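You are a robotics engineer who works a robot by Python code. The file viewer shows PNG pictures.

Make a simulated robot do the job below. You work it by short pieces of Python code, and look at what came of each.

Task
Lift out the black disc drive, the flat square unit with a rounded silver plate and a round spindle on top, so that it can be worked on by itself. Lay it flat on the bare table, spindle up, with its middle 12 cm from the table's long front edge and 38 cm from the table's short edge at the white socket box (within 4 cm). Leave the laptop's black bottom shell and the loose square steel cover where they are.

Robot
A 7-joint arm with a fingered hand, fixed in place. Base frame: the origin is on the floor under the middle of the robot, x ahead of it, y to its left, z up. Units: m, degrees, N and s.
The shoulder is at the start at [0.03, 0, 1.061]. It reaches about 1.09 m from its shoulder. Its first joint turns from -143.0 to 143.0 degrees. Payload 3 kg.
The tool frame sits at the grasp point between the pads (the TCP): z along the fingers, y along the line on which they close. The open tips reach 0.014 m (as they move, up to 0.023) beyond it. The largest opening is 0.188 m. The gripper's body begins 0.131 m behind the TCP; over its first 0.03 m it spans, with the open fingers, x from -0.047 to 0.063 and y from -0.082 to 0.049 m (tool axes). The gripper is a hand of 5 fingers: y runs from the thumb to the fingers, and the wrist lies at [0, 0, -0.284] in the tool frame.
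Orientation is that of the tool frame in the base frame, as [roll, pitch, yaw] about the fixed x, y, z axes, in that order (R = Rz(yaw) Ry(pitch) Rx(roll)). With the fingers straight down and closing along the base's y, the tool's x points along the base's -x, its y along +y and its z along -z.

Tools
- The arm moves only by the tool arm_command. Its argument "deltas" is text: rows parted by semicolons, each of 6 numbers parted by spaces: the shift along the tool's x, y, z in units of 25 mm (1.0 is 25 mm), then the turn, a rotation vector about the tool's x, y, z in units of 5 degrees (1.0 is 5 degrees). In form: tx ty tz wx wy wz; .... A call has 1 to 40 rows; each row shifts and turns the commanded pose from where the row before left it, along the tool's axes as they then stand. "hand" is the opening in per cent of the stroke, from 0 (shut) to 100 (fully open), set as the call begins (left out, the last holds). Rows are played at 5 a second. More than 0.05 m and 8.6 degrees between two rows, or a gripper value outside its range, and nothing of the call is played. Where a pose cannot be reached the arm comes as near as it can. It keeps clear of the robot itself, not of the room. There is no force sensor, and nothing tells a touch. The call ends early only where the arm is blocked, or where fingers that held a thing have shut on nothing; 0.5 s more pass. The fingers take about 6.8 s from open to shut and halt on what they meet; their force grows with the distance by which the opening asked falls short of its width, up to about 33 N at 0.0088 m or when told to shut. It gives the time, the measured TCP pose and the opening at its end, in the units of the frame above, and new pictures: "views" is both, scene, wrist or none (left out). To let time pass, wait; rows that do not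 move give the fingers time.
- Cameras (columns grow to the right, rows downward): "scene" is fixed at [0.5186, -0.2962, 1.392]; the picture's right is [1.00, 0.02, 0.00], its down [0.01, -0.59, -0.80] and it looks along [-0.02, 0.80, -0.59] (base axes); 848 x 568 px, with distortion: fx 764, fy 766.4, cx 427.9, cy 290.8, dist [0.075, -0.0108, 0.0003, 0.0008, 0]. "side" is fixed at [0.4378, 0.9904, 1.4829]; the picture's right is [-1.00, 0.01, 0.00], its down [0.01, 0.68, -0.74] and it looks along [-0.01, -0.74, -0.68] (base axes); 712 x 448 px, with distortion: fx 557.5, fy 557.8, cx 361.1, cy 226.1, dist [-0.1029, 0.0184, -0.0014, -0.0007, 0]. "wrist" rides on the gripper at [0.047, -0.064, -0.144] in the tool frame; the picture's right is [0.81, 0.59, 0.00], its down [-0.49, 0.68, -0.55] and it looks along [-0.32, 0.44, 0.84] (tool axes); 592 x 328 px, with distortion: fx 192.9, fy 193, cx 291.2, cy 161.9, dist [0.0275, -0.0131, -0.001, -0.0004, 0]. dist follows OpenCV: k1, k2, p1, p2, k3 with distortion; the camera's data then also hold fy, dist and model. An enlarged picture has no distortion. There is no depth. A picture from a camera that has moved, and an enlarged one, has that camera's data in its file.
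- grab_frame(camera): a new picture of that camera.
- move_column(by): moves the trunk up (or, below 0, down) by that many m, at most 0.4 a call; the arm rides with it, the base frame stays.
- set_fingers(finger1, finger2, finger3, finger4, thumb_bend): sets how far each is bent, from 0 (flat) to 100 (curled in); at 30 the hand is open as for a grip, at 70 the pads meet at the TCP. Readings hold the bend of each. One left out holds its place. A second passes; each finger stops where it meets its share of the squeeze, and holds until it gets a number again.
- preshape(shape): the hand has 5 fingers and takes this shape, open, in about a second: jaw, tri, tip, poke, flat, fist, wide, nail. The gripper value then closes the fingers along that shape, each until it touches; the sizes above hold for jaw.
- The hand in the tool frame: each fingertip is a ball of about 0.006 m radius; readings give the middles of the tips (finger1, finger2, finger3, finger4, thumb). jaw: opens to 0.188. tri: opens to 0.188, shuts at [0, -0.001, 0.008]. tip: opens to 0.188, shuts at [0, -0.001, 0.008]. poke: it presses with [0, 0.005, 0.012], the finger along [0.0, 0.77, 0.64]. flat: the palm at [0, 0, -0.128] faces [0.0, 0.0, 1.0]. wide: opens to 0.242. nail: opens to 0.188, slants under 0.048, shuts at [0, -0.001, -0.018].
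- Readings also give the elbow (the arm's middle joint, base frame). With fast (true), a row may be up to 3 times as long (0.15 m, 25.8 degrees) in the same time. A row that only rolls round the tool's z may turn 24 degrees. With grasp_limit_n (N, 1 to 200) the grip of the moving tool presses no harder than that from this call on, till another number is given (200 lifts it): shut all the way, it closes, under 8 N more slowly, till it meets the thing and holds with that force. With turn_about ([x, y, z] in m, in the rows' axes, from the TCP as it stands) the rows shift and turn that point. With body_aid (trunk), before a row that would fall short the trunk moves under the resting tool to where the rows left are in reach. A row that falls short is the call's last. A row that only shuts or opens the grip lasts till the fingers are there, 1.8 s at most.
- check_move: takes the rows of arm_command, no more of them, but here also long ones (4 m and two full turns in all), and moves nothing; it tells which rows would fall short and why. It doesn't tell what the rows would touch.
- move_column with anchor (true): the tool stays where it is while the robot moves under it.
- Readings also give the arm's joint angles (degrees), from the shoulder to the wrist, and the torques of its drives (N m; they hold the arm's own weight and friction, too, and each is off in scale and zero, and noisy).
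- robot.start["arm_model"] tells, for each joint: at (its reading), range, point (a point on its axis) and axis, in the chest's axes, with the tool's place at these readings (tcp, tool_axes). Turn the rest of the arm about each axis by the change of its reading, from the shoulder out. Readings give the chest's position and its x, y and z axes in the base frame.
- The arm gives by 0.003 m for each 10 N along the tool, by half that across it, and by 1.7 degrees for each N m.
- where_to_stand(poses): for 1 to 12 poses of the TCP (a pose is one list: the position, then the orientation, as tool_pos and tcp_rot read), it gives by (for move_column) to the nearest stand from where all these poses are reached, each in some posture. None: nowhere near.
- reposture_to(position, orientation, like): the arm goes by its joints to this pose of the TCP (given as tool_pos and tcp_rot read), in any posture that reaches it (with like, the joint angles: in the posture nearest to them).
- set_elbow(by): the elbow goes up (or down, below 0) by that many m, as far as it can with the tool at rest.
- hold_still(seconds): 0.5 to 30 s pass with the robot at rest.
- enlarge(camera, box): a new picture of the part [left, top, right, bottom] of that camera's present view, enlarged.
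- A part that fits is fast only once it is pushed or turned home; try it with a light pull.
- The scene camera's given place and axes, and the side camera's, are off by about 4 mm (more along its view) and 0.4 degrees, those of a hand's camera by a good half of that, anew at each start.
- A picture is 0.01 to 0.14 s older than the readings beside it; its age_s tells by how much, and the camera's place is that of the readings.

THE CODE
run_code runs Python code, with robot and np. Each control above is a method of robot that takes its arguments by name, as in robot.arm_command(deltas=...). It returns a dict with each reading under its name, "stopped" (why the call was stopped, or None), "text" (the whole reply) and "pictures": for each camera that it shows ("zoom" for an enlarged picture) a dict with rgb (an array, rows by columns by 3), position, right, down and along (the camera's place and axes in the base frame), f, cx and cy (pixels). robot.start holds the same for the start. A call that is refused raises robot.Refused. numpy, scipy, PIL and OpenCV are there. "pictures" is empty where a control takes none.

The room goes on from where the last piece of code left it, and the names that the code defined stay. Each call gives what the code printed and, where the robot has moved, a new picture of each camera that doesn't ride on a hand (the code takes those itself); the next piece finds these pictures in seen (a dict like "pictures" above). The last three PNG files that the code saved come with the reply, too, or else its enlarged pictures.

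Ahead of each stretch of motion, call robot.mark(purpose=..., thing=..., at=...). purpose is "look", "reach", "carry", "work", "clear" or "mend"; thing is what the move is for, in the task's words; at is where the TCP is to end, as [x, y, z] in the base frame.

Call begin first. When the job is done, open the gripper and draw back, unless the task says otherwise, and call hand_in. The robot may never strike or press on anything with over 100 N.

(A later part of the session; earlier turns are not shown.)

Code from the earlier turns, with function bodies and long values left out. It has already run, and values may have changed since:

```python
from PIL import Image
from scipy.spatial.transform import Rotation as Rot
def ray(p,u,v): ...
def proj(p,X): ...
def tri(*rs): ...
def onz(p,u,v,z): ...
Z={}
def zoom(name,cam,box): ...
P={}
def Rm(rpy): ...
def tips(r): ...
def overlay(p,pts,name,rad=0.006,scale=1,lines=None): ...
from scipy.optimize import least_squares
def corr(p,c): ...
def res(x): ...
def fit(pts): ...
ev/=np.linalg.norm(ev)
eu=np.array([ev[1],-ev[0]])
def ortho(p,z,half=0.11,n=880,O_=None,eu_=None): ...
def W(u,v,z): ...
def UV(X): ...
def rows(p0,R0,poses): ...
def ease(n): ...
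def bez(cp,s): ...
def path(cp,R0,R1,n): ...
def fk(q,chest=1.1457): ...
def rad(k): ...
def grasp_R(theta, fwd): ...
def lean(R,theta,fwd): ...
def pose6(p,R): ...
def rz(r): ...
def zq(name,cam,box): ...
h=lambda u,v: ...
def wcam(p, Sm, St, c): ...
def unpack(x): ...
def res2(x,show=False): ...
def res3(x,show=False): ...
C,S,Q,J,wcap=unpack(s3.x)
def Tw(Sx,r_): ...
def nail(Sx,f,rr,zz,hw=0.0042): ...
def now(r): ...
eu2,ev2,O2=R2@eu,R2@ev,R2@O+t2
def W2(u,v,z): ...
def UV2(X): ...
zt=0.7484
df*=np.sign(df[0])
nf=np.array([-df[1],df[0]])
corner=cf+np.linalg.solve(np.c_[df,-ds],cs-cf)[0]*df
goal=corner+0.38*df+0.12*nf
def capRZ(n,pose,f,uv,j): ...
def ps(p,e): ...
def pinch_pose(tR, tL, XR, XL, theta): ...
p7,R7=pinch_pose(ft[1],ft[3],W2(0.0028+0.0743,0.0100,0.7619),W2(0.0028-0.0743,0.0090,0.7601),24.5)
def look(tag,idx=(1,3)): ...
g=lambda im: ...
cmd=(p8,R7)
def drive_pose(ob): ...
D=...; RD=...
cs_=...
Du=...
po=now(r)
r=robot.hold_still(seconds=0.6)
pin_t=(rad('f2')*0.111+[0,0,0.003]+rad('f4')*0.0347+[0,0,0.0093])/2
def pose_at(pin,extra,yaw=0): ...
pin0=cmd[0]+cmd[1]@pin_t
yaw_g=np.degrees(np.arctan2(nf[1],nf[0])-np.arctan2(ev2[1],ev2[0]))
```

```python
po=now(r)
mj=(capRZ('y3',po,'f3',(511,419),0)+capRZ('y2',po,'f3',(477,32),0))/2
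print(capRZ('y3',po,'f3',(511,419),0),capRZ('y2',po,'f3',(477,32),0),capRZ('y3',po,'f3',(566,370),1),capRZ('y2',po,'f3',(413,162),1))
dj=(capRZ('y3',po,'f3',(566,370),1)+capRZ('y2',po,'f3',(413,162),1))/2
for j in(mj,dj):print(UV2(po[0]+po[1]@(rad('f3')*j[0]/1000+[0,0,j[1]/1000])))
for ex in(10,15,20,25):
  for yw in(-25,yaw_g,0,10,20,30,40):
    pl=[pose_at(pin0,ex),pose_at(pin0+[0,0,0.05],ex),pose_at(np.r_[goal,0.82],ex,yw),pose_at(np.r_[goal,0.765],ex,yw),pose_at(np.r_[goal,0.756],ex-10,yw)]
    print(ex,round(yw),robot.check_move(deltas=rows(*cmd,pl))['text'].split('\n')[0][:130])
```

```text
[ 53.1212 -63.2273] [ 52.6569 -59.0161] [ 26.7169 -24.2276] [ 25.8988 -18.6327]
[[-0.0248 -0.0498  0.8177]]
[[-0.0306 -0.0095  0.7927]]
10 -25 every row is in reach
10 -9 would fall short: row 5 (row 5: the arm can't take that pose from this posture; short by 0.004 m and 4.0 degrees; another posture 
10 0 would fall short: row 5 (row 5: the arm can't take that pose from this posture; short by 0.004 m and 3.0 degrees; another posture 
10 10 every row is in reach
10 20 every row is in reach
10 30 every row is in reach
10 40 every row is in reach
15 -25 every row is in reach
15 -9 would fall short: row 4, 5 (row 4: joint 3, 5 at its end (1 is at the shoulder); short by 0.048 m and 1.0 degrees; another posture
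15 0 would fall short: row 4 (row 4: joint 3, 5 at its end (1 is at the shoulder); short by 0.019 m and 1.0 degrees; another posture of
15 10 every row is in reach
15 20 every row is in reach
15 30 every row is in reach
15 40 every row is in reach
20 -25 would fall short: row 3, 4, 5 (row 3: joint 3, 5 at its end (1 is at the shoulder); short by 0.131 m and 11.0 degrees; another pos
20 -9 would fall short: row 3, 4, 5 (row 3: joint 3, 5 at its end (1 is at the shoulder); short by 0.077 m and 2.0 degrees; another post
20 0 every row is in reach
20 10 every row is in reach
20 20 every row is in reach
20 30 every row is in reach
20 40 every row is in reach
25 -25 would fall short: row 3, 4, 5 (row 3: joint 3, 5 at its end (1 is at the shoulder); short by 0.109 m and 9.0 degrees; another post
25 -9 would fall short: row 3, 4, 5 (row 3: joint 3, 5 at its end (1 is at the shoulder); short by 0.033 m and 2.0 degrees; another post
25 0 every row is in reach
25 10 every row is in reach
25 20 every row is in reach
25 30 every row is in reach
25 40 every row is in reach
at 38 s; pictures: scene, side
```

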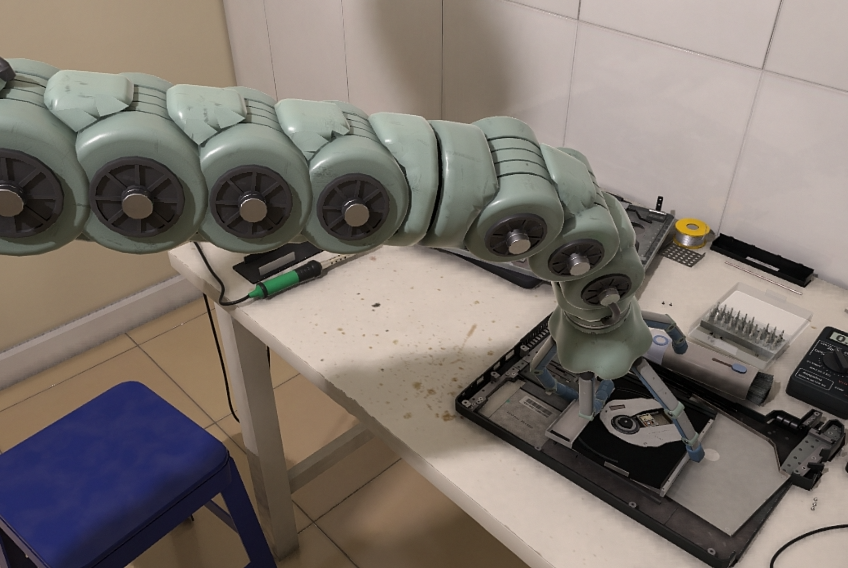

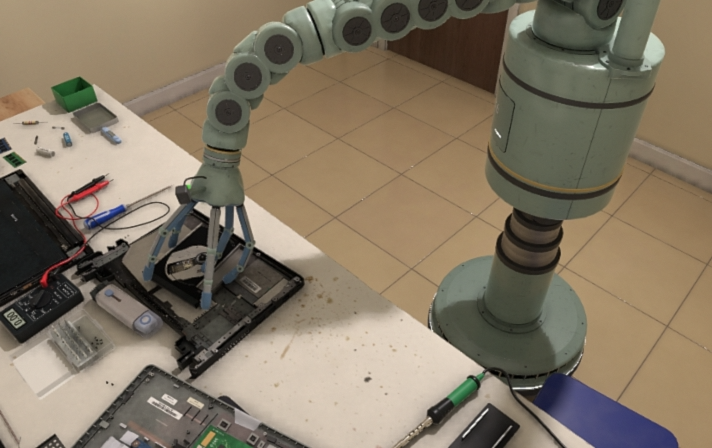

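```python
YW=15
pl=[pose_at(pin0+np.array([0,0,0.001])*s_,20*s_) for s_ in ease(10)]
ck=robot.check_move(deltas=rows(*cmd,pl))['text'];print(ck)
robot.mark(purpose='carry',thing='black disc drive',at=[float(a) for a in pose_at(np.r_[goal,0.757],20,YW)[0]])
r=robot.arm_command(deltas=rows(*cmd,pl));cmd=pl[-1];print(r['text']);print(rz(r)[1:4]);print(UV2(tips(r))[1:4])
look('A',(1,2,3))
```

```text
every row is in reach
fingertips at the last pose, as now bent (base frame): [[0.769, 0.362, 0.844], [0.777, 0.26, 0.772], [0.692, 0.332, 0.798], [0.664, 0.343, 0.771], [0.662, 0.422, 0.839]]
time: 40.1
tool_pos: [0.6921, 0.3307, 0.7875]
tcp_rot: [-144.8, -29.1, 1.6]
finger_gap: 0.1077
shape: fingers
bend: [30.0, 23.0, 76.0, 58.0, 30.0]
fingertips: [[0.0949, -0.0314, 0.0082], [0.0647, 0.09, 0.0036], [0.0058, -0.0075, -0.0058], [-0.0334, -0.0107, 0.0097], [-0.0004, -0.109, 0.0063]]
joint angles: [6.4, 30.0, -14.4, 11.2, 75.7, 8.0, 35.3]
joint torques: [1.35, -16.14, 0.59, -5.64, 0.49, -0.04, -0.08]
elbow: [0.4419, 0.0779, 1.1588]
joints allow a turn about the tool's z of: [150.0, -260.0]
trunk travel left (down, up): [-0.169, 0.321]
chest position: [-0.0003, 0.0003, 1.1455]
chest axes: [[1.0, 0.0, -0.0001], [0.0, 1.0, 0.0002], [0.0001, -0.0002, 1.0]]
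[[23.      0.1108  0.0036]
 [76.     -0.0095 -0.0058]
 [58.      0.0351  0.0097]]
[[ 0.0741  0.0111  0.7711]
 [-0.0365  0.0205  0.7982]
 [-0.0666  0.0122  0.7697]]
at 40 s; pictures: scene, side, A1.png, A2.png, A3.png
```

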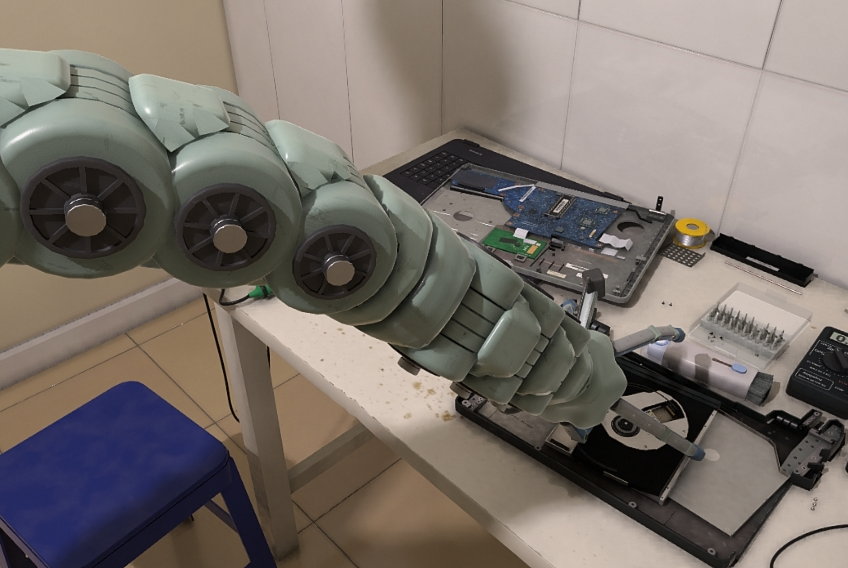

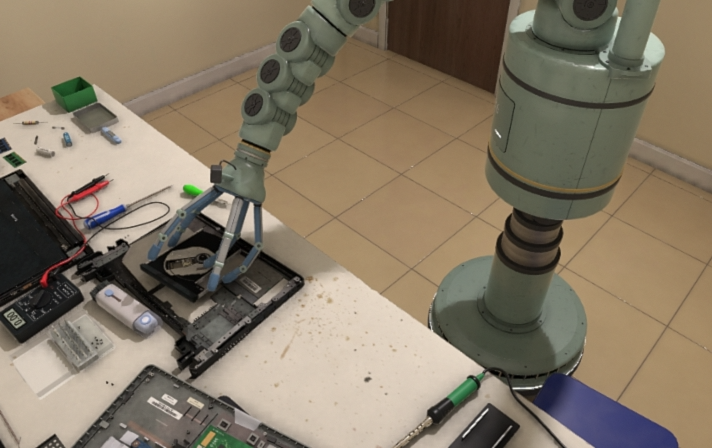

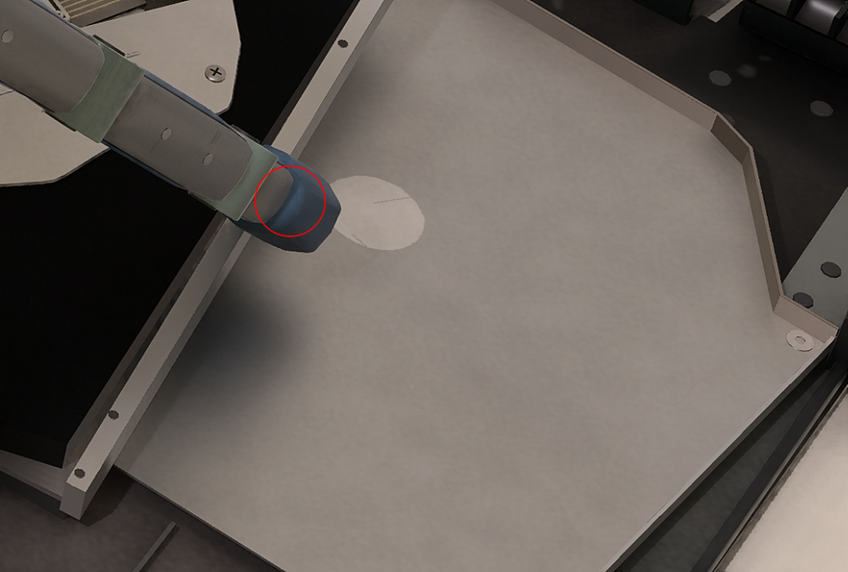

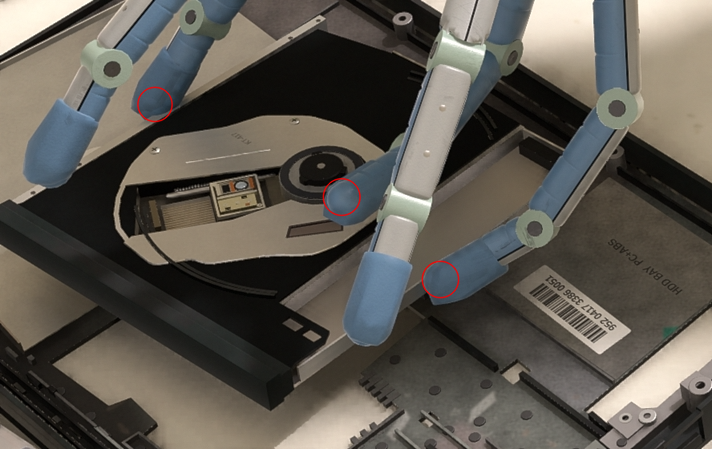

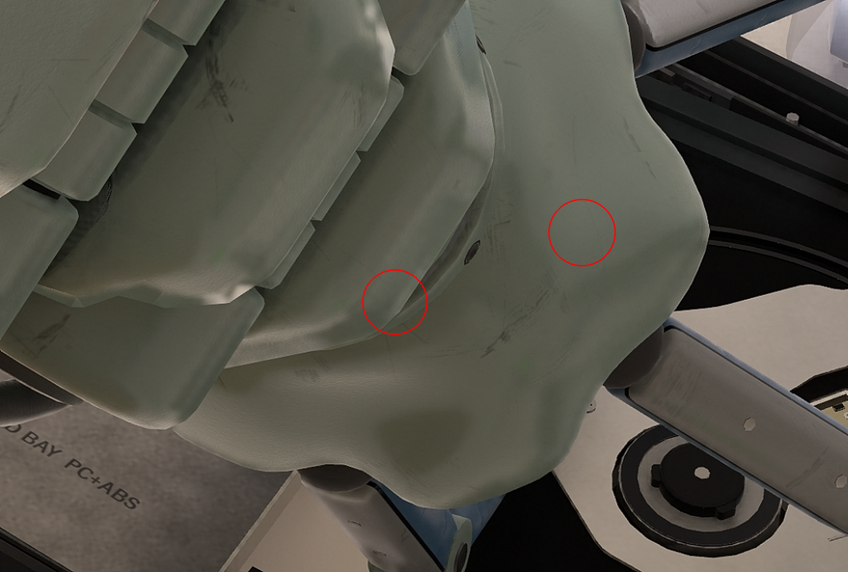

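```python
D,RD=drive_pose([('h1','A1',(80,473)),('h2','A1',(113,415)),('h3','A1',(343,43.5)),('s3','A1',(215,73)),('spindle','A3',(703,473)),('spindle','A2',(321,166.5)),('s2','A2',(296,122)),('s3','A2',(155,150))])
print(UV2(D(cs_)));print('pitch',np.degrees(np.arcsin((RD@np.r_[ev,0])[2])))
pin1=pin0+[0,0,0.001];pin2=pin1+[0,0,0.016]
pl=[pose_at(pin1+(pin2-pin1)*s_,20) for s_ in ease(6)]
r=robot.arm_command(deltas=rows(*cmd,pl));cmd=pl[-1];print(r['text']);print(rz(r)[1:4]);print(UV2(tips(r))[1:4])
T1=tips(r)[1:4]
overlay(zq('B1','scene',[570,380,750,510]),T1,'B1');overlay(zq('B2','side',[130,205,280,310]),T1,'B2')
```

```text
rms mm 0.2214128187619363
[[-0.0629 -0.0596  0.7538]
 [ 0.0691 -0.0593  0.7541]
 [ 0.07    0.0856  0.7714]
 [-0.0631  0.0834  0.7709]
 [ 0.07    0.0112  0.7705]
 [-0.062   0.013   0.77  ]]
pitch 6.791161699947877
time: 41.6
tool_pos: [0.6912, 0.3309, 0.8031]
tcp_rot: [-144.5, -29.1, 1.4]
finger_gap: 0.1077
shape: fingers
bend: [30.0, 23.0, 76.0, 58.0, 30.0]
fingertips: [[0.0949, -0.0314, 0.0082], [0.0647, 0.09, 0.0036], [0.0058, -0.0075, -0.0058], [-0.0334, -0.0107, 0.0097], [-0.0004, -0.109, 0.0063]]
joint angles: [7.0, 29.1, -14.9, 11.6, 76.8, 8.3, 35.8]
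joint torques: [0.83, -16.04, 1.26, -5.91, 0.41, 0.5, -0.05]
elbow: [0.439, 0.0796, 1.1759]
joints allow a turn about the tool's z of: [140.0, -260.0]
trunk travel left (down, up): [-0.169, 0.321]
chest position: [-0.0003, 0.0005, 1.1455]
chest axes: [[1.0, 0.0, -0.0001], [0.0, 1.0, 0.0], [0.0001, 0.0, 1.0]]
[[23.      0.1108  0.0036]
 [76.     -0.0095 -0.0058]
 [58.      0.0351  0.0097]]
[[ 0.0732  0.0107  0.7863]
 [-0.0373  0.0201  0.8139]
 [-0.0675  0.0119  0.7854]]
at 42 s; pictures: scene, side, B1.png, B2.png
```

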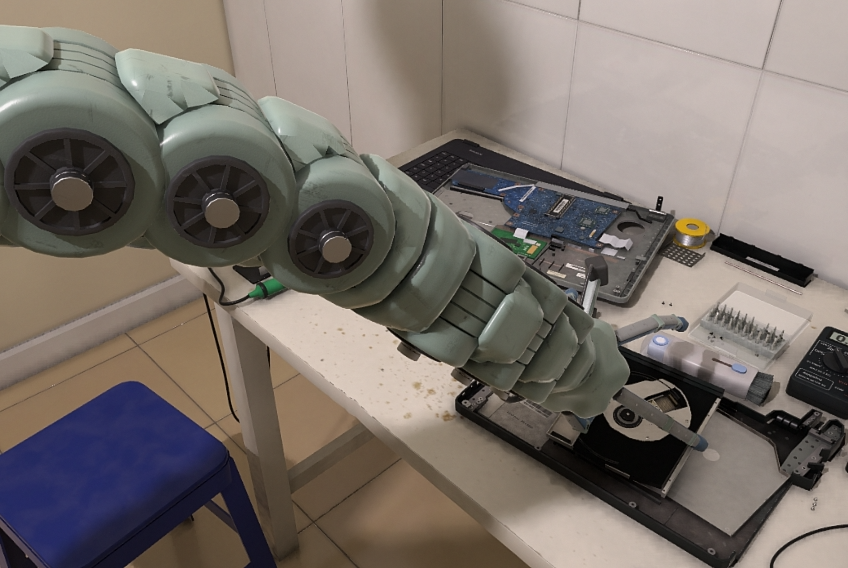

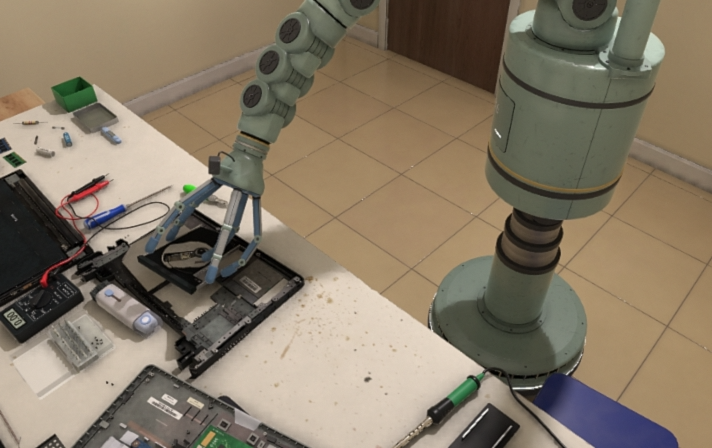

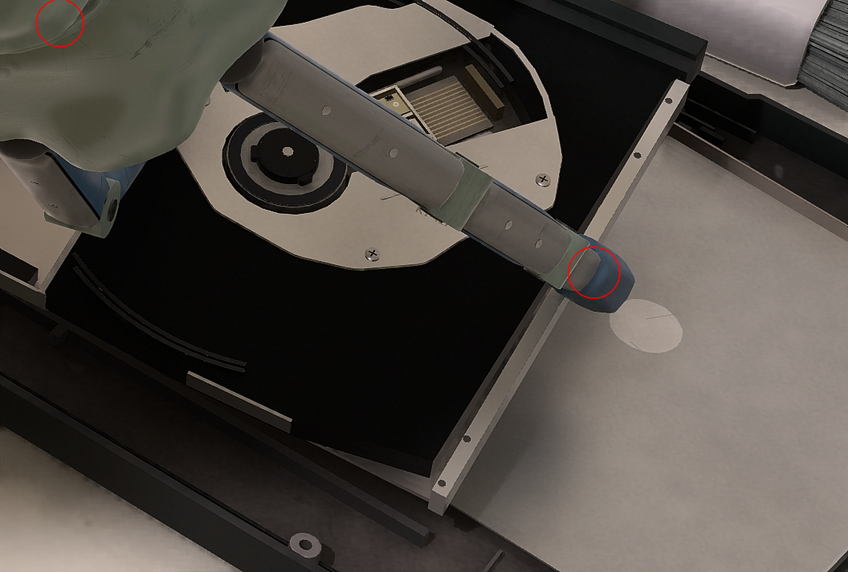

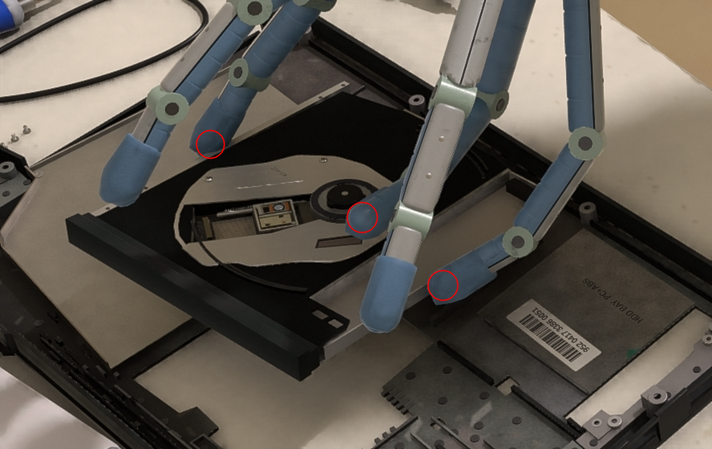

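```python
D,RD=drive_pose([('h1','B1',(442,483)),('h2','B1',(467,438.5)),('h3','B1',(637,155.5)),('h4','B1',(668.5,101)),('s3','B1',(543,179.5)),('s2','B1',(372.5,254)),('spindle','B1',(288,151.5)),('spindle','B2',(345,193)),('s2','B2',(324,160)),('s3','B2',(209,176))])
print(UV2(D(cs_)));print('pitch',np.degrees(np.arcsin((RD@np.r_[ev,0])[2])))
zq('B3','side',[165,240,283,314])
wz=robot.enlarge(camera='wrist',box=[170,70,430,250])['pictures']['zoom'];Image.fromarray(wz['rgb']).resize((1184,656),Image.BICUBIC).save('wz.png');Image.fromarray(Z['B3']['rgb']).save('B3.png')
```

```text
rms mm 0.3699188826713592
[[-0.0628 -0.0592  0.7652]
 [ 0.0692 -0.0589  0.7651]
 [ 0.0702  0.0847  0.7913]
 [-0.0629  0.0825  0.7911]
 [ 0.0702  0.0105  0.7859]
 [-0.0618  0.0122  0.7859]]
pitch 10.357078498745775
at 42 s; pictures: wz.png, B3.png
```

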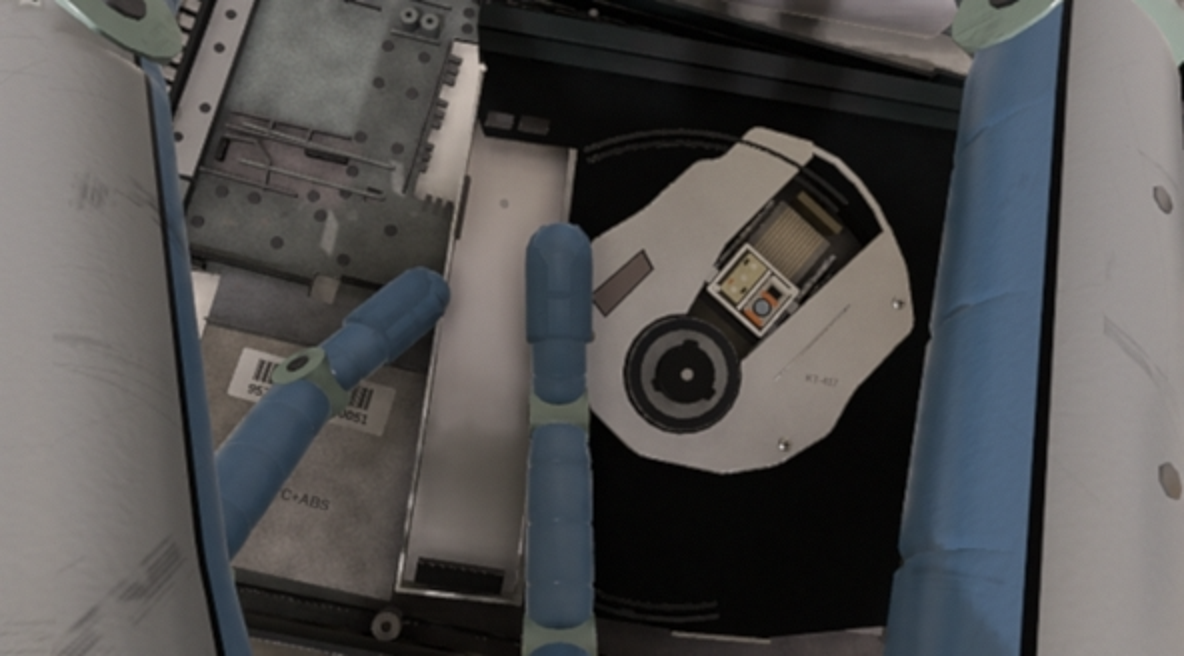

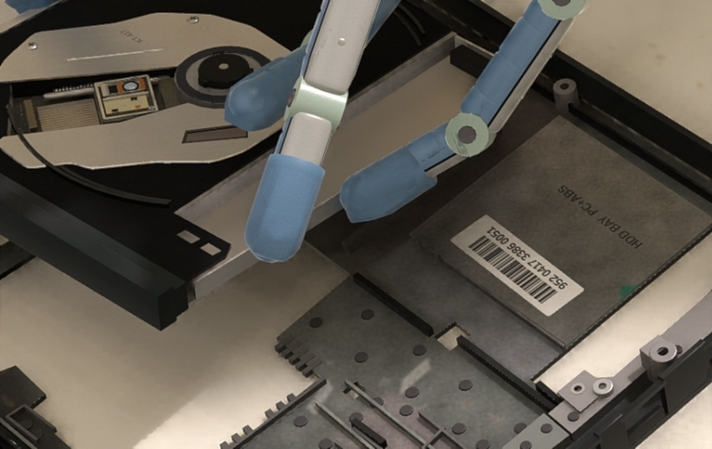

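```python
def carry(yw,n=22):
    end=np.r_[goal-0.001*nf,0.770]
    cp=[pin2,pin2+[0,0,0.05],end+[0,0,0.075],end]
    out=[]
    for s_ in ease(n):
        a=min(1,s_/0.3);a=a*a*(3-2*a)
        out.append(pose_at(bez(cp,s_),20-10*a,yw*(s_*s_*(3-2*s_))))
    return out,end
for yw in(yaw_g,0,10,15,20):
    pl,end=carry(yw)
    print(round(yw),robot.check_move(deltas=rows(*cmd,pl+[pose_at(end-[0,0,0.016],10,yw),pose_at(end+[0,0,0.11],10,yw)]))['text'].split('\n')[0][:150])
YW=15;pl,end=carry(YW,26)
print(max(np.linalg.norm(a[0]-b[0]) for a,b in zip(pl,pl[1:])));print(UV(np.array([p+R@pin_t for p,R in pl]))[::2])
ck=robot.check_move(deltas=rows(*cmd,pl+[pose_at(end-[0,0,0.016],10,YW)]))['text']
if ck.startswith('every'):
    robot.mark(purpose='carry',thing='black disc drive',at=[float(a) for a in pose_at(np.r_[end[:2],0.757],10,YW)[0]])
    r=robot.arm_command(deltas=rows(*cmd,pl));cmd=pl[-1];print(r['text']);print(rz(r)[1:4]);print(tips(r)[1:4])
    T1=tips(r)[1:4]
    overlay(zq('C1','scene',[300,255,500,395]),T1,'C1');overlay(zq('C2','side',[255,280,425,410]),T1,'C2')
```

```text
-9 every row is in reach
0 every row is in reach
10 every row is in reach
15 every row is in reach
20 every row is in reach
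0.027487537783869566
[[-0.0015  0.0137  0.7875]
 [-0.0027  0.0135  0.7922]
 [-0.0098  0.0128  0.8001]
 [-0.028   0.0107  0.8093]
 [-0.0606  0.007   0.8178]
 [-0.1061  0.0019  0.8236]
 [-0.1594 -0.0041  0.8253]
 [-0.2127 -0.0101  0.822 ]
 [-0.2582 -0.0152  0.814 ]
 [-0.2907 -0.0189  0.8024]
 [-0.309  -0.0209  0.7895]
 [-0.3161 -0.0217  0.778 ]
 [-0.3173 -0.0219  0.771 ]]
time: 47.2
tool_pos: [0.4209, 0.4959, 0.7854]
tcp_rot: [-153.4, -22.5, 20.3]
finger_gap: 0.1077
shape: fingers
bend: [30.0, 23.0, 76.0, 58.0, 30.0]
fingertips: [[0.0949, -0.0314, 0.0082], [0.0647, 0.09, 0.0036], [0.0058, -0.0075, -0.0058], [-0.0334, -0.0107, 0.0097], [-0.0004, -0.109, 0.0063]]
joint angles: [-13.1, 22.6, -28.8, 19.6, 123.8, 7.1, 18.8]
joint torques: [1.33, -13.4, 3.5, -4.17, 0.29, 0.81, -0.1]
elbow: [0.29, 0.2592, 1.2238]
joints allow a turn about the tool's z of: [190.0, -210.0]
trunk travel left (down, up): [-0.169, 0.321]
chest position: [-0.0003, 0.0006, 1.1455]
chest axes: [[1.0, 0.0, -0.0001], [0.0, 1.0, -0.0001], [0.0001, 0.0001, 1.0]]
[[23.      0.1108  0.0036]
 [76.     -0.0095 -0.0058]
 [58.      0.0351  0.0097]]
[[0.5199 0.4485 0.77  ]
 [0.4214 0.5005 0.7955]
 [0.3885 0.4988 0.769 ]]
at 47 s; pictures: scene, side, C1.png, C2.png
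```

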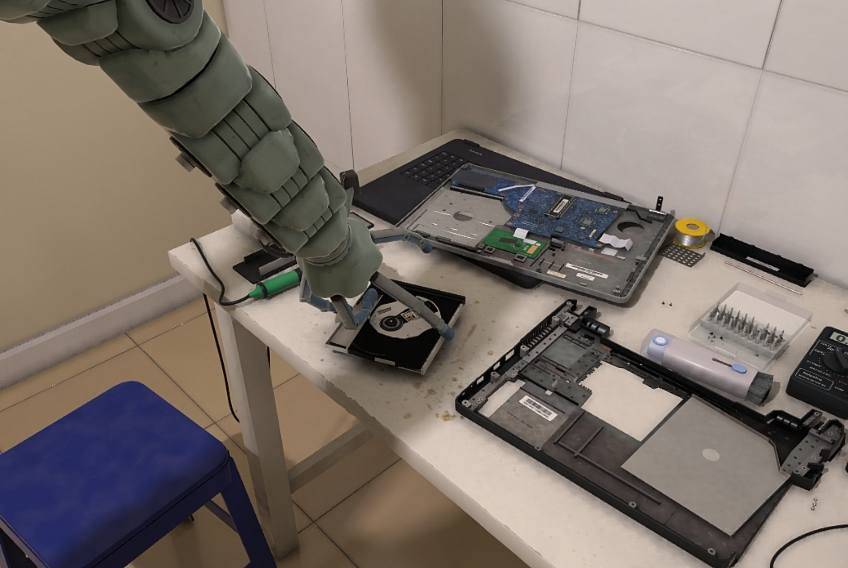

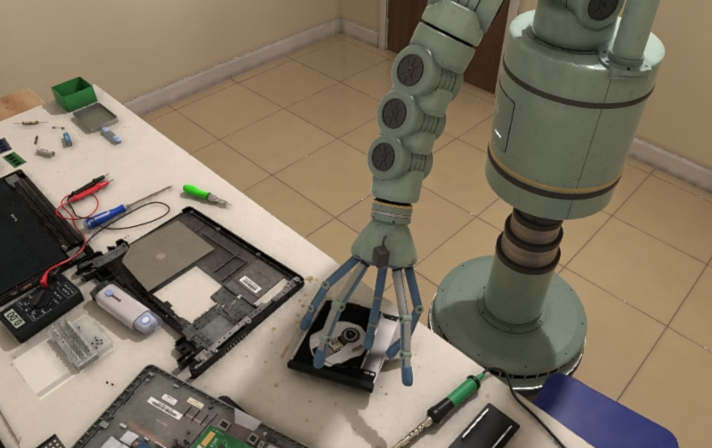

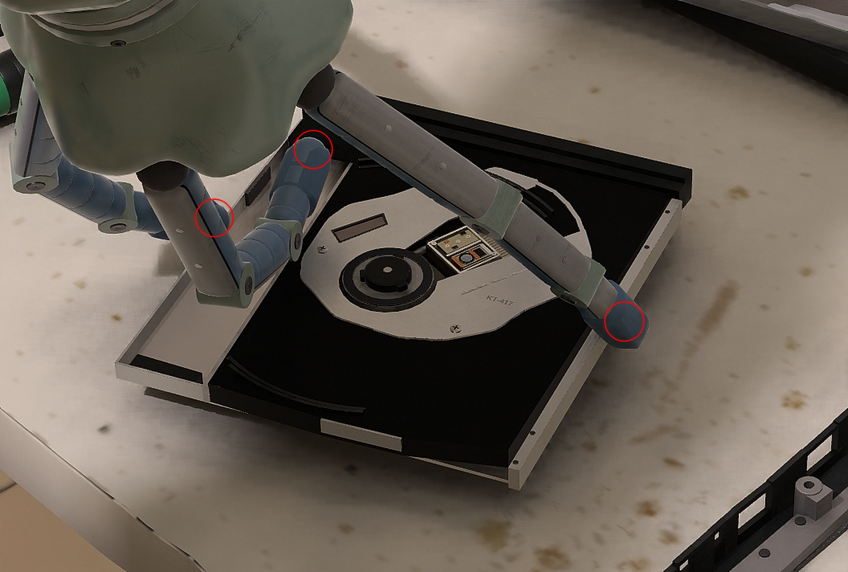

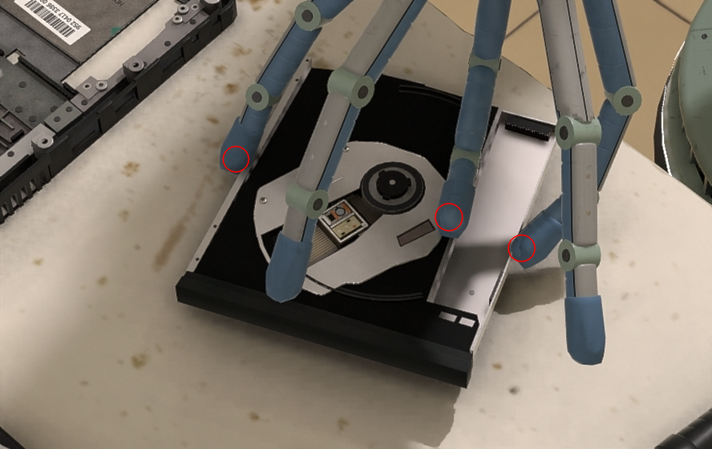

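```python
D,RD=drive_pose([('h1','C1',(516,462)),('h2','C1',(532,433.5)),('h3','C1',(647,246)),('h4','C1',(667.5,212)),('s1','C1',(321.5,249)),('s2','C1',(455,328)),('spindle','C1',(387.5,269.5)),('spindle','C2',(392,183.5)),('s3','C2',(263,200)),('rivet','C2',(472,293)),('h4','C2',(198,260)),('h3','C2',(216,226))])
K=D(cs_);print(K);print('pitch',np.degrees(np.arcsin((RD@np.r_[ev,0])[2])),'roll',np.degrees(np.arcsin((RD@np.r_[eu,0])[2])))
mid=K[:4].mean(0);print((mid[:2]-corner)@df,(mid[:2]-corner)@nf,mid[2]-zt)
```

```text
rms mm 0.386154885904855
[[0.3655 0.4295 0.76  ]
 [0.4893 0.3837 0.7592]
 [0.5411 0.5202 0.7622]
 [0.4156 0.5645 0.763 ]
 [0.5153 0.4507 0.7687]
 [0.3922 0.4983 0.7691]]
pitch 1.1919582126647086 roll -0.38596414071664226
0.38032545829802117 0.1195980002178644 0.012728644802648237
at 47 s; pictures: none, as the robot has not moved
```

```python
end2=end-[0,0,0.0132]
pl=[pose_at(end+(end2-end)*s_,10-1.1*s_,YW) for s_ in ease(7)]
r=robot.arm_command(deltas=rows(*cmd,pl));cmd=pl[-1];print(r['text']);print(tips(r)[1:4])
T1=tips(r)[1:4]
pts=[X for X in D(np.array([P[k] for k in('h1','h2','h3','h4','s1','s2','s3','spindle','rivet')]))-[0,0,0.0127]]
overlay(zq('D1','scene',[300,255,500,395]),pts,'D1',rad=0.0006);overlay(zq('D2','side',[255,280,425,410]),pts,'D2',rad=0.0006)
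```

```text
time: 48.8
tool_pos: [0.4201, 0.4964, 0.7722]
tcp_rot: [-154.1, -21.9, 20.6]
finger_gap: 0.1077
shape: fingers
bend: [30.0, 23.0, 76.0, 58.0, 30.0]
fingertips: [[0.0949, -0.0314, 0.0082], [0.0647, 0.09, 0.0036], [0.0058, -0.0075, -0.0058], [-0.0334, -0.0107, 0.0097], [-0.0004, -0.109, 0.0063]]
joint angles: [-14.6, 23.5, -27.1, 19.2, 120.7, 6.3, 19.1]
joint torques: [1.67, -10.36, 2.67, -0.55, 0.07, -0.4, -0.18]
elbow: [0.2958, 0.2632, 1.2156]
joints allow a turn about the tool's z of: [180.0, -220.0]
trunk travel left (down, up): [-0.169, 0.321]
chest position: [-0.0004, 0.0002, 1.1456]
chest axes: [[1.0, 0.0, 0.0], [0.0, 1.0, 0.0002], [0.0, -0.0002, 1.0]]
[[0.5191 0.4488 0.7569]
 [0.4207 0.5011 0.7822]
 [0.3876 0.499  0.756 ]]
at 49 s; pictures: scene, side, D1.png, D2.png
```

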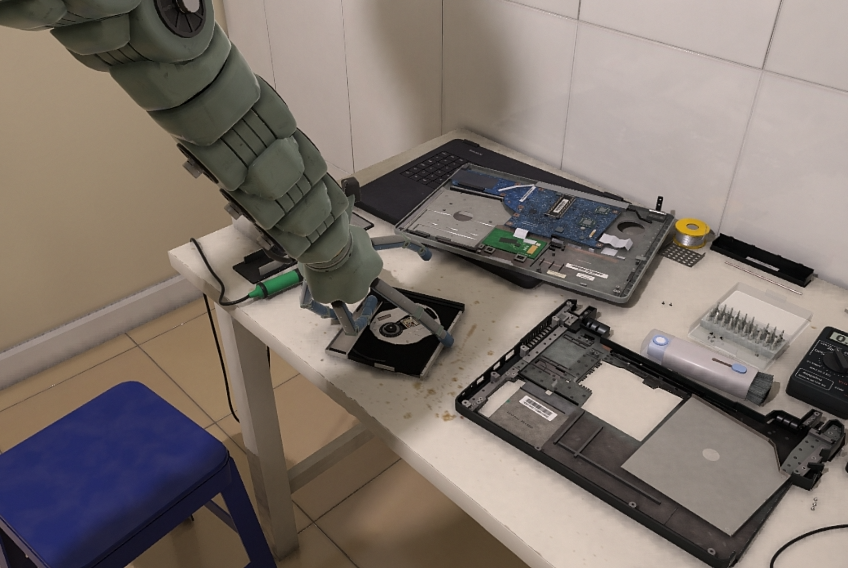

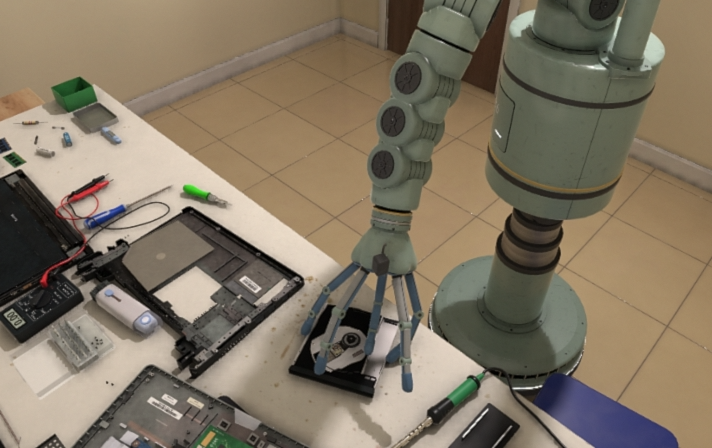

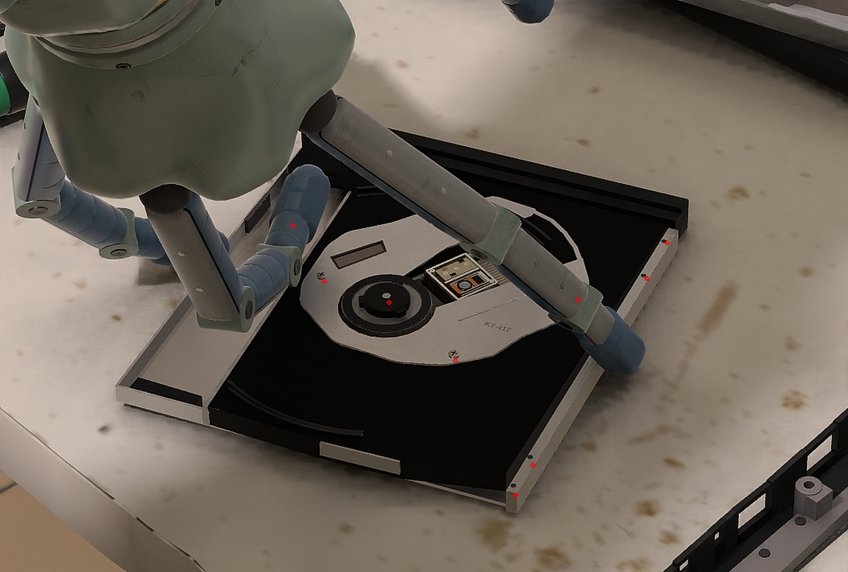

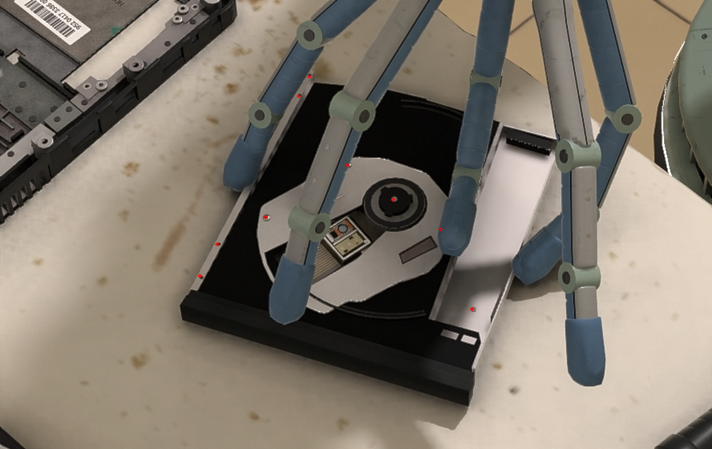

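```python
eu3=Rot.from_rotvec([0,0,YW],degrees=True).apply(np.r_[eu2,0]);ev3=np.array([-eu3[1],eu3[0],0])
fin=end2+[0,0,0.17]-0.05*eu3-0.01*ev3
cp=[end2,end2+[0,0,0.02]-0.006*eu3,end2+[0,0,0.10]-0.004*eu3,fin]
pl=[pose_at(bez(cp,s_),8.9-14*s_**2,YW) for s_ in ease(12)]
ck=robot.check_move(deltas=rows(*cmd,pl))['text'];print(ck)
print(np.array([[(bez(cp,s_)-end2)@eu3,(bez(cp,s_)-end2)[2]] for s_ in ease(12)])[:6])
if ck.startswith('every'):
    robot.mark(purpose='clear',thing='black disc drive',at=[float(a) for a in pl[-1][0]])
    r=robot.set_fingers(finger2=16,finger4=55.5);print(rz(r)[1:4],r['joint torques'])
    span=np.linalg.norm(tips(r)[1]-tips(r)[3]);print(span)
    if span>0.152:
        r=robot.arm_command(deltas=rows(*cmd,pl));cmd=pl[-1];print(r['text'])
    zq('E1','scene',[300,255,500,395]);zq('E2','side',[255,280,425,410])
    for n in('E1','E2'):Image.fromarray(Z[n]['rgb']).save(n+'.png')
```

```text
every row is in reach
fingertips at the last pose, as now bent (base frame): [[0.442, 0.574, 0.96], [0.468, 0.457, 0.928], [0.371, 0.514, 0.948], [0.337, 0.507, 0.926], [0.323, 0.604, 0.961]]
[[-0.0003  0.0012]
 [-0.0012  0.0054]
 [-0.0024  0.0135]
 [-0.004   0.0264]
 [-0.0064  0.0443]
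 [-0.01    0.0663]]
[[17.      0.1208 -0.001 ]
 [72.      0.0005  0.004 ]
 [56.      0.0384  0.0095]] [1.63, -6.22, 3.19, 2.8, -0.11, -2.67, -0.08]
0.1541638738485772
time: 52.9
tool_pos: [0.3711, 0.506, 0.9386]
tcp_rot: [-165.3, -12.6, 23.7]
finger_gap: 0.106
shape: fingers
bend: [30.0, 16.0, 72.0, 55.0, 31.0]
fingertips: [[0.0949, -0.0314, 0.0082], [0.0708, 0.0981, -0.002], [0.0004, 0.0009, 0.004], [-0.0391, -0.0129, 0.0082], [-0.0001, -0.1061, 0.0058]]
joint angles: [-26.4, 15.4, -23.1, 17.5, 49.8, 14.3, 98.9]
joint torques: [1.47, -11.94, 5.35, -3.46, 0.1, 0.01, -0.04]
elbow: [0.224, 0.288, 1.3612]
joints allow a turn about the tool's z of: [70.0, -280.0]
trunk travel left (down, up): [-0.169, 0.321]
chest position: [-0.0004, 0.0006, 1.1455]
chest axes: [[1.0, 0.0, 0.0], [0.0, 1.0, -0.0001], [0.0, 0.0001, 1.0]]
at 53 s; pictures: scene, side, E1.png, E2.png
```

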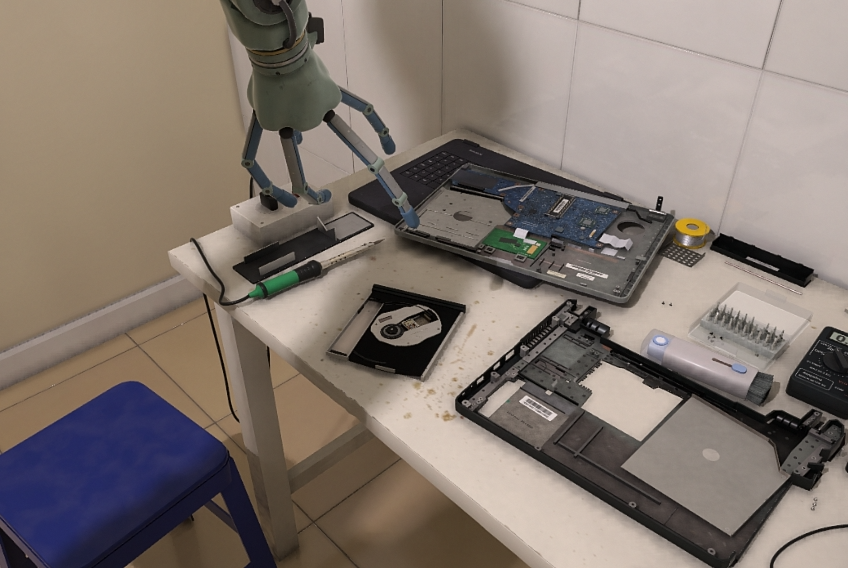

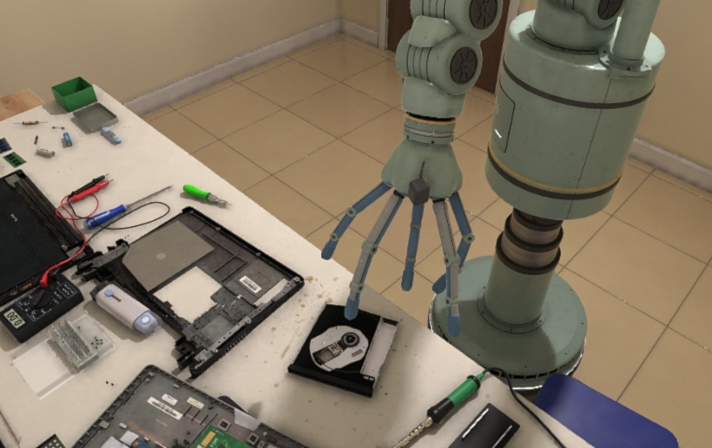

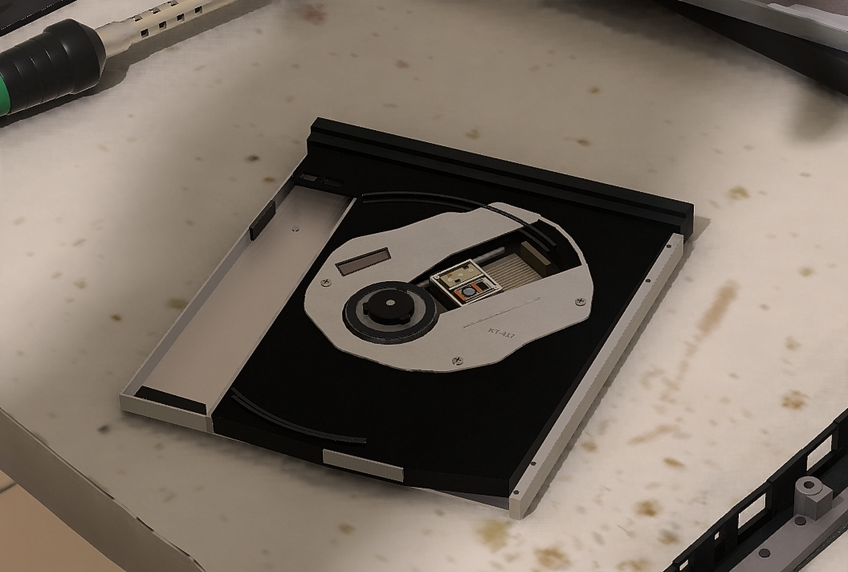

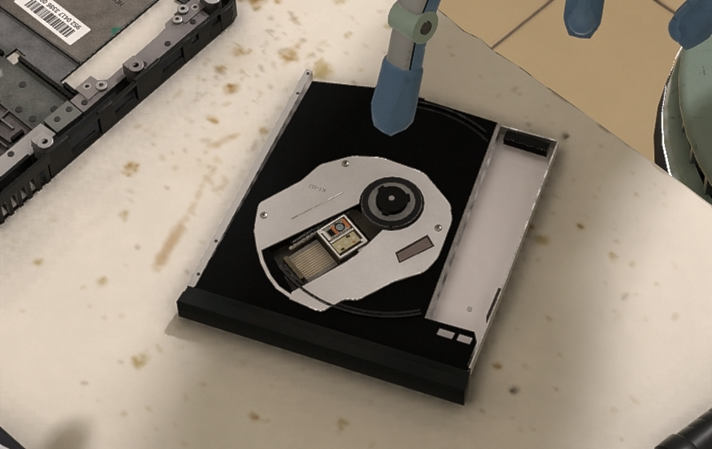

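```python
r=robot.preshape(shape='jaw');print(r['finger_gap'],r['bend'])
D,RD=drive_pose([('h1','E1',(517,492.5)),('h2','E1',(534,464)),('h3','E1',(648,280)),('h4','E1',(669,246)),('s1','E1',(326,282)),('s2','E1',(458,360.5)),('s3','E1',(581,301.5)),('rivet','E1',(295.5,229)),('spindle','E1',(391,302)),('spindle','E2',(392,198)),('s3','E2',(263,214.5)),('s2','E2',(345,163)),('s1','E2',(439,227.5)),('rivet','E2',(470,309))])
K=D(cs_);print(K[:4]);print('tilt',np.degrees(np.arccos(RD[2,2])))
mid=K[:4].mean(0);print('from short edge',(mid[:2]-corner)@df,'from front edge',(mid[:2]-corner)@nf,'over table',mid[2]-zt)
zq('F1','scene',[520,340,800,550])
a=robot.start['pictures']['scene']['rgb'];b=robot.grab_frame(camera='scene')['pictures']['scene']['rgb']
Image.fromarray(((a.astype(int)+b)//2).astype(np.uint8)).save('blend.png')
Image.fromarray(((Z['z1']['rgb'].astype(int)+Z['F1']['rgb'])//2).astype(np.uint8)).save('blend2.png')
```

```text
0.1843 [30.0, 30.0, 30.0, 30.0, 31.0]
rms mm 0.284792617713665
[[0.3661 0.4287 0.7481]
 [0.4898 0.3826 0.7482]
 [0.542  0.519  0.7487]
 [0.4166 0.5636 0.7486]]
tilt 0.21296939704224951
from short edge 0.3815493165795549 from front edge 0.11943054134838389 over table -1.5834047237817117e-06
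at 54 s; pictures: scene, side, blend.png, blend2.png
```

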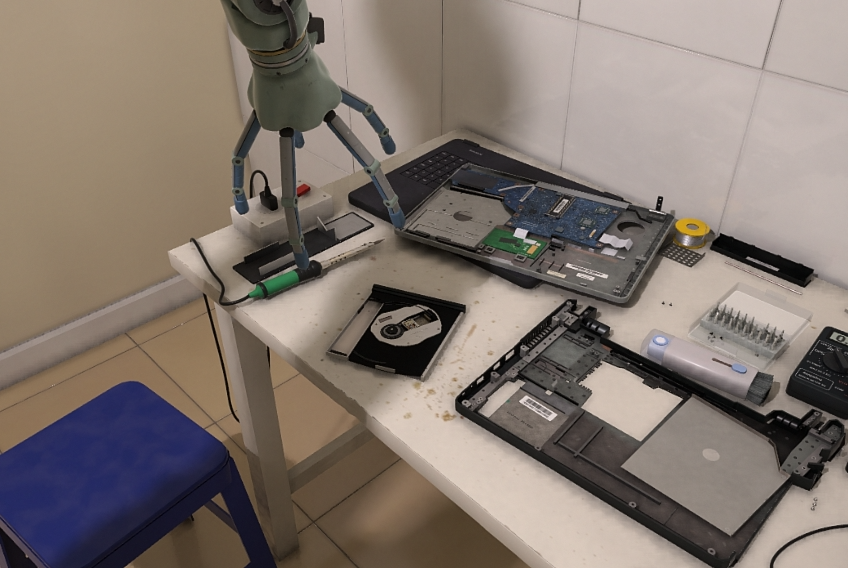

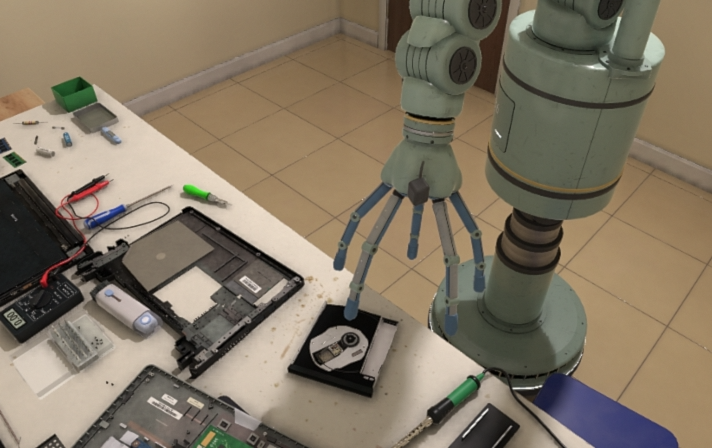

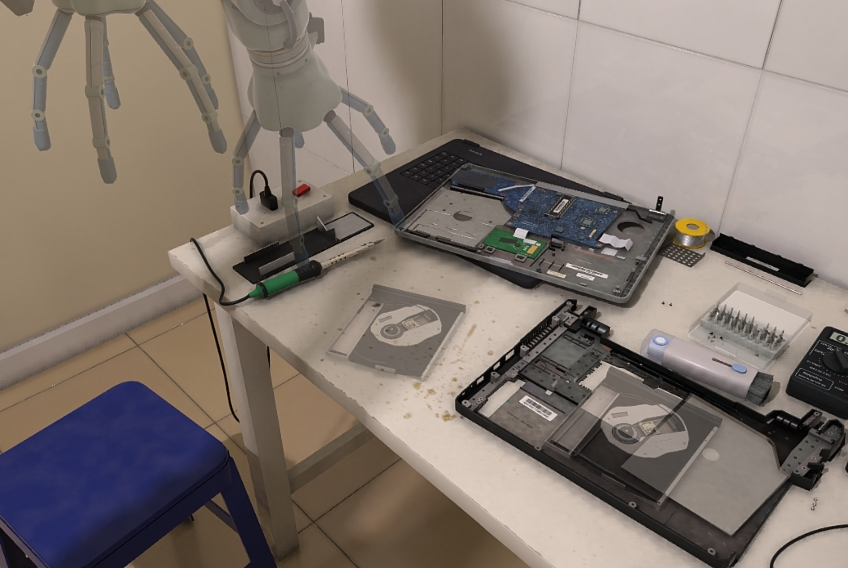

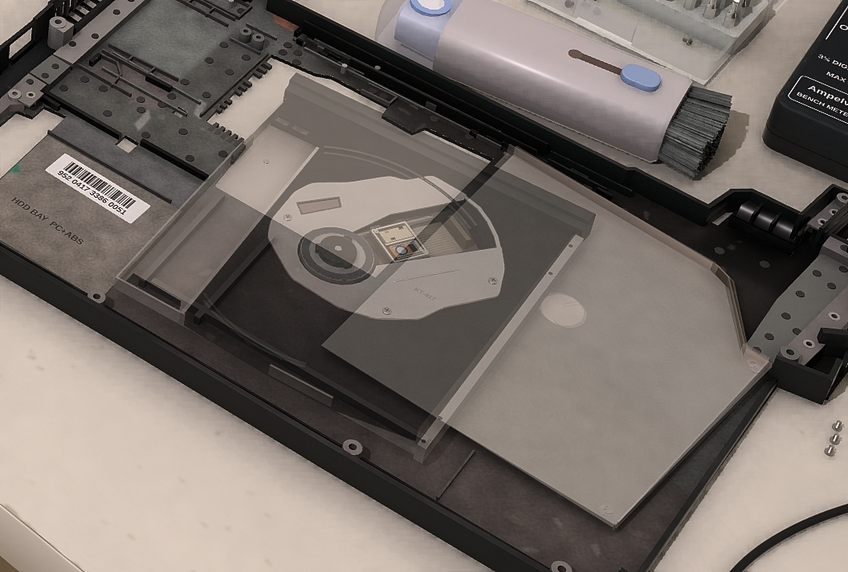

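Request:
hand_in()

```text
Handed in.
```

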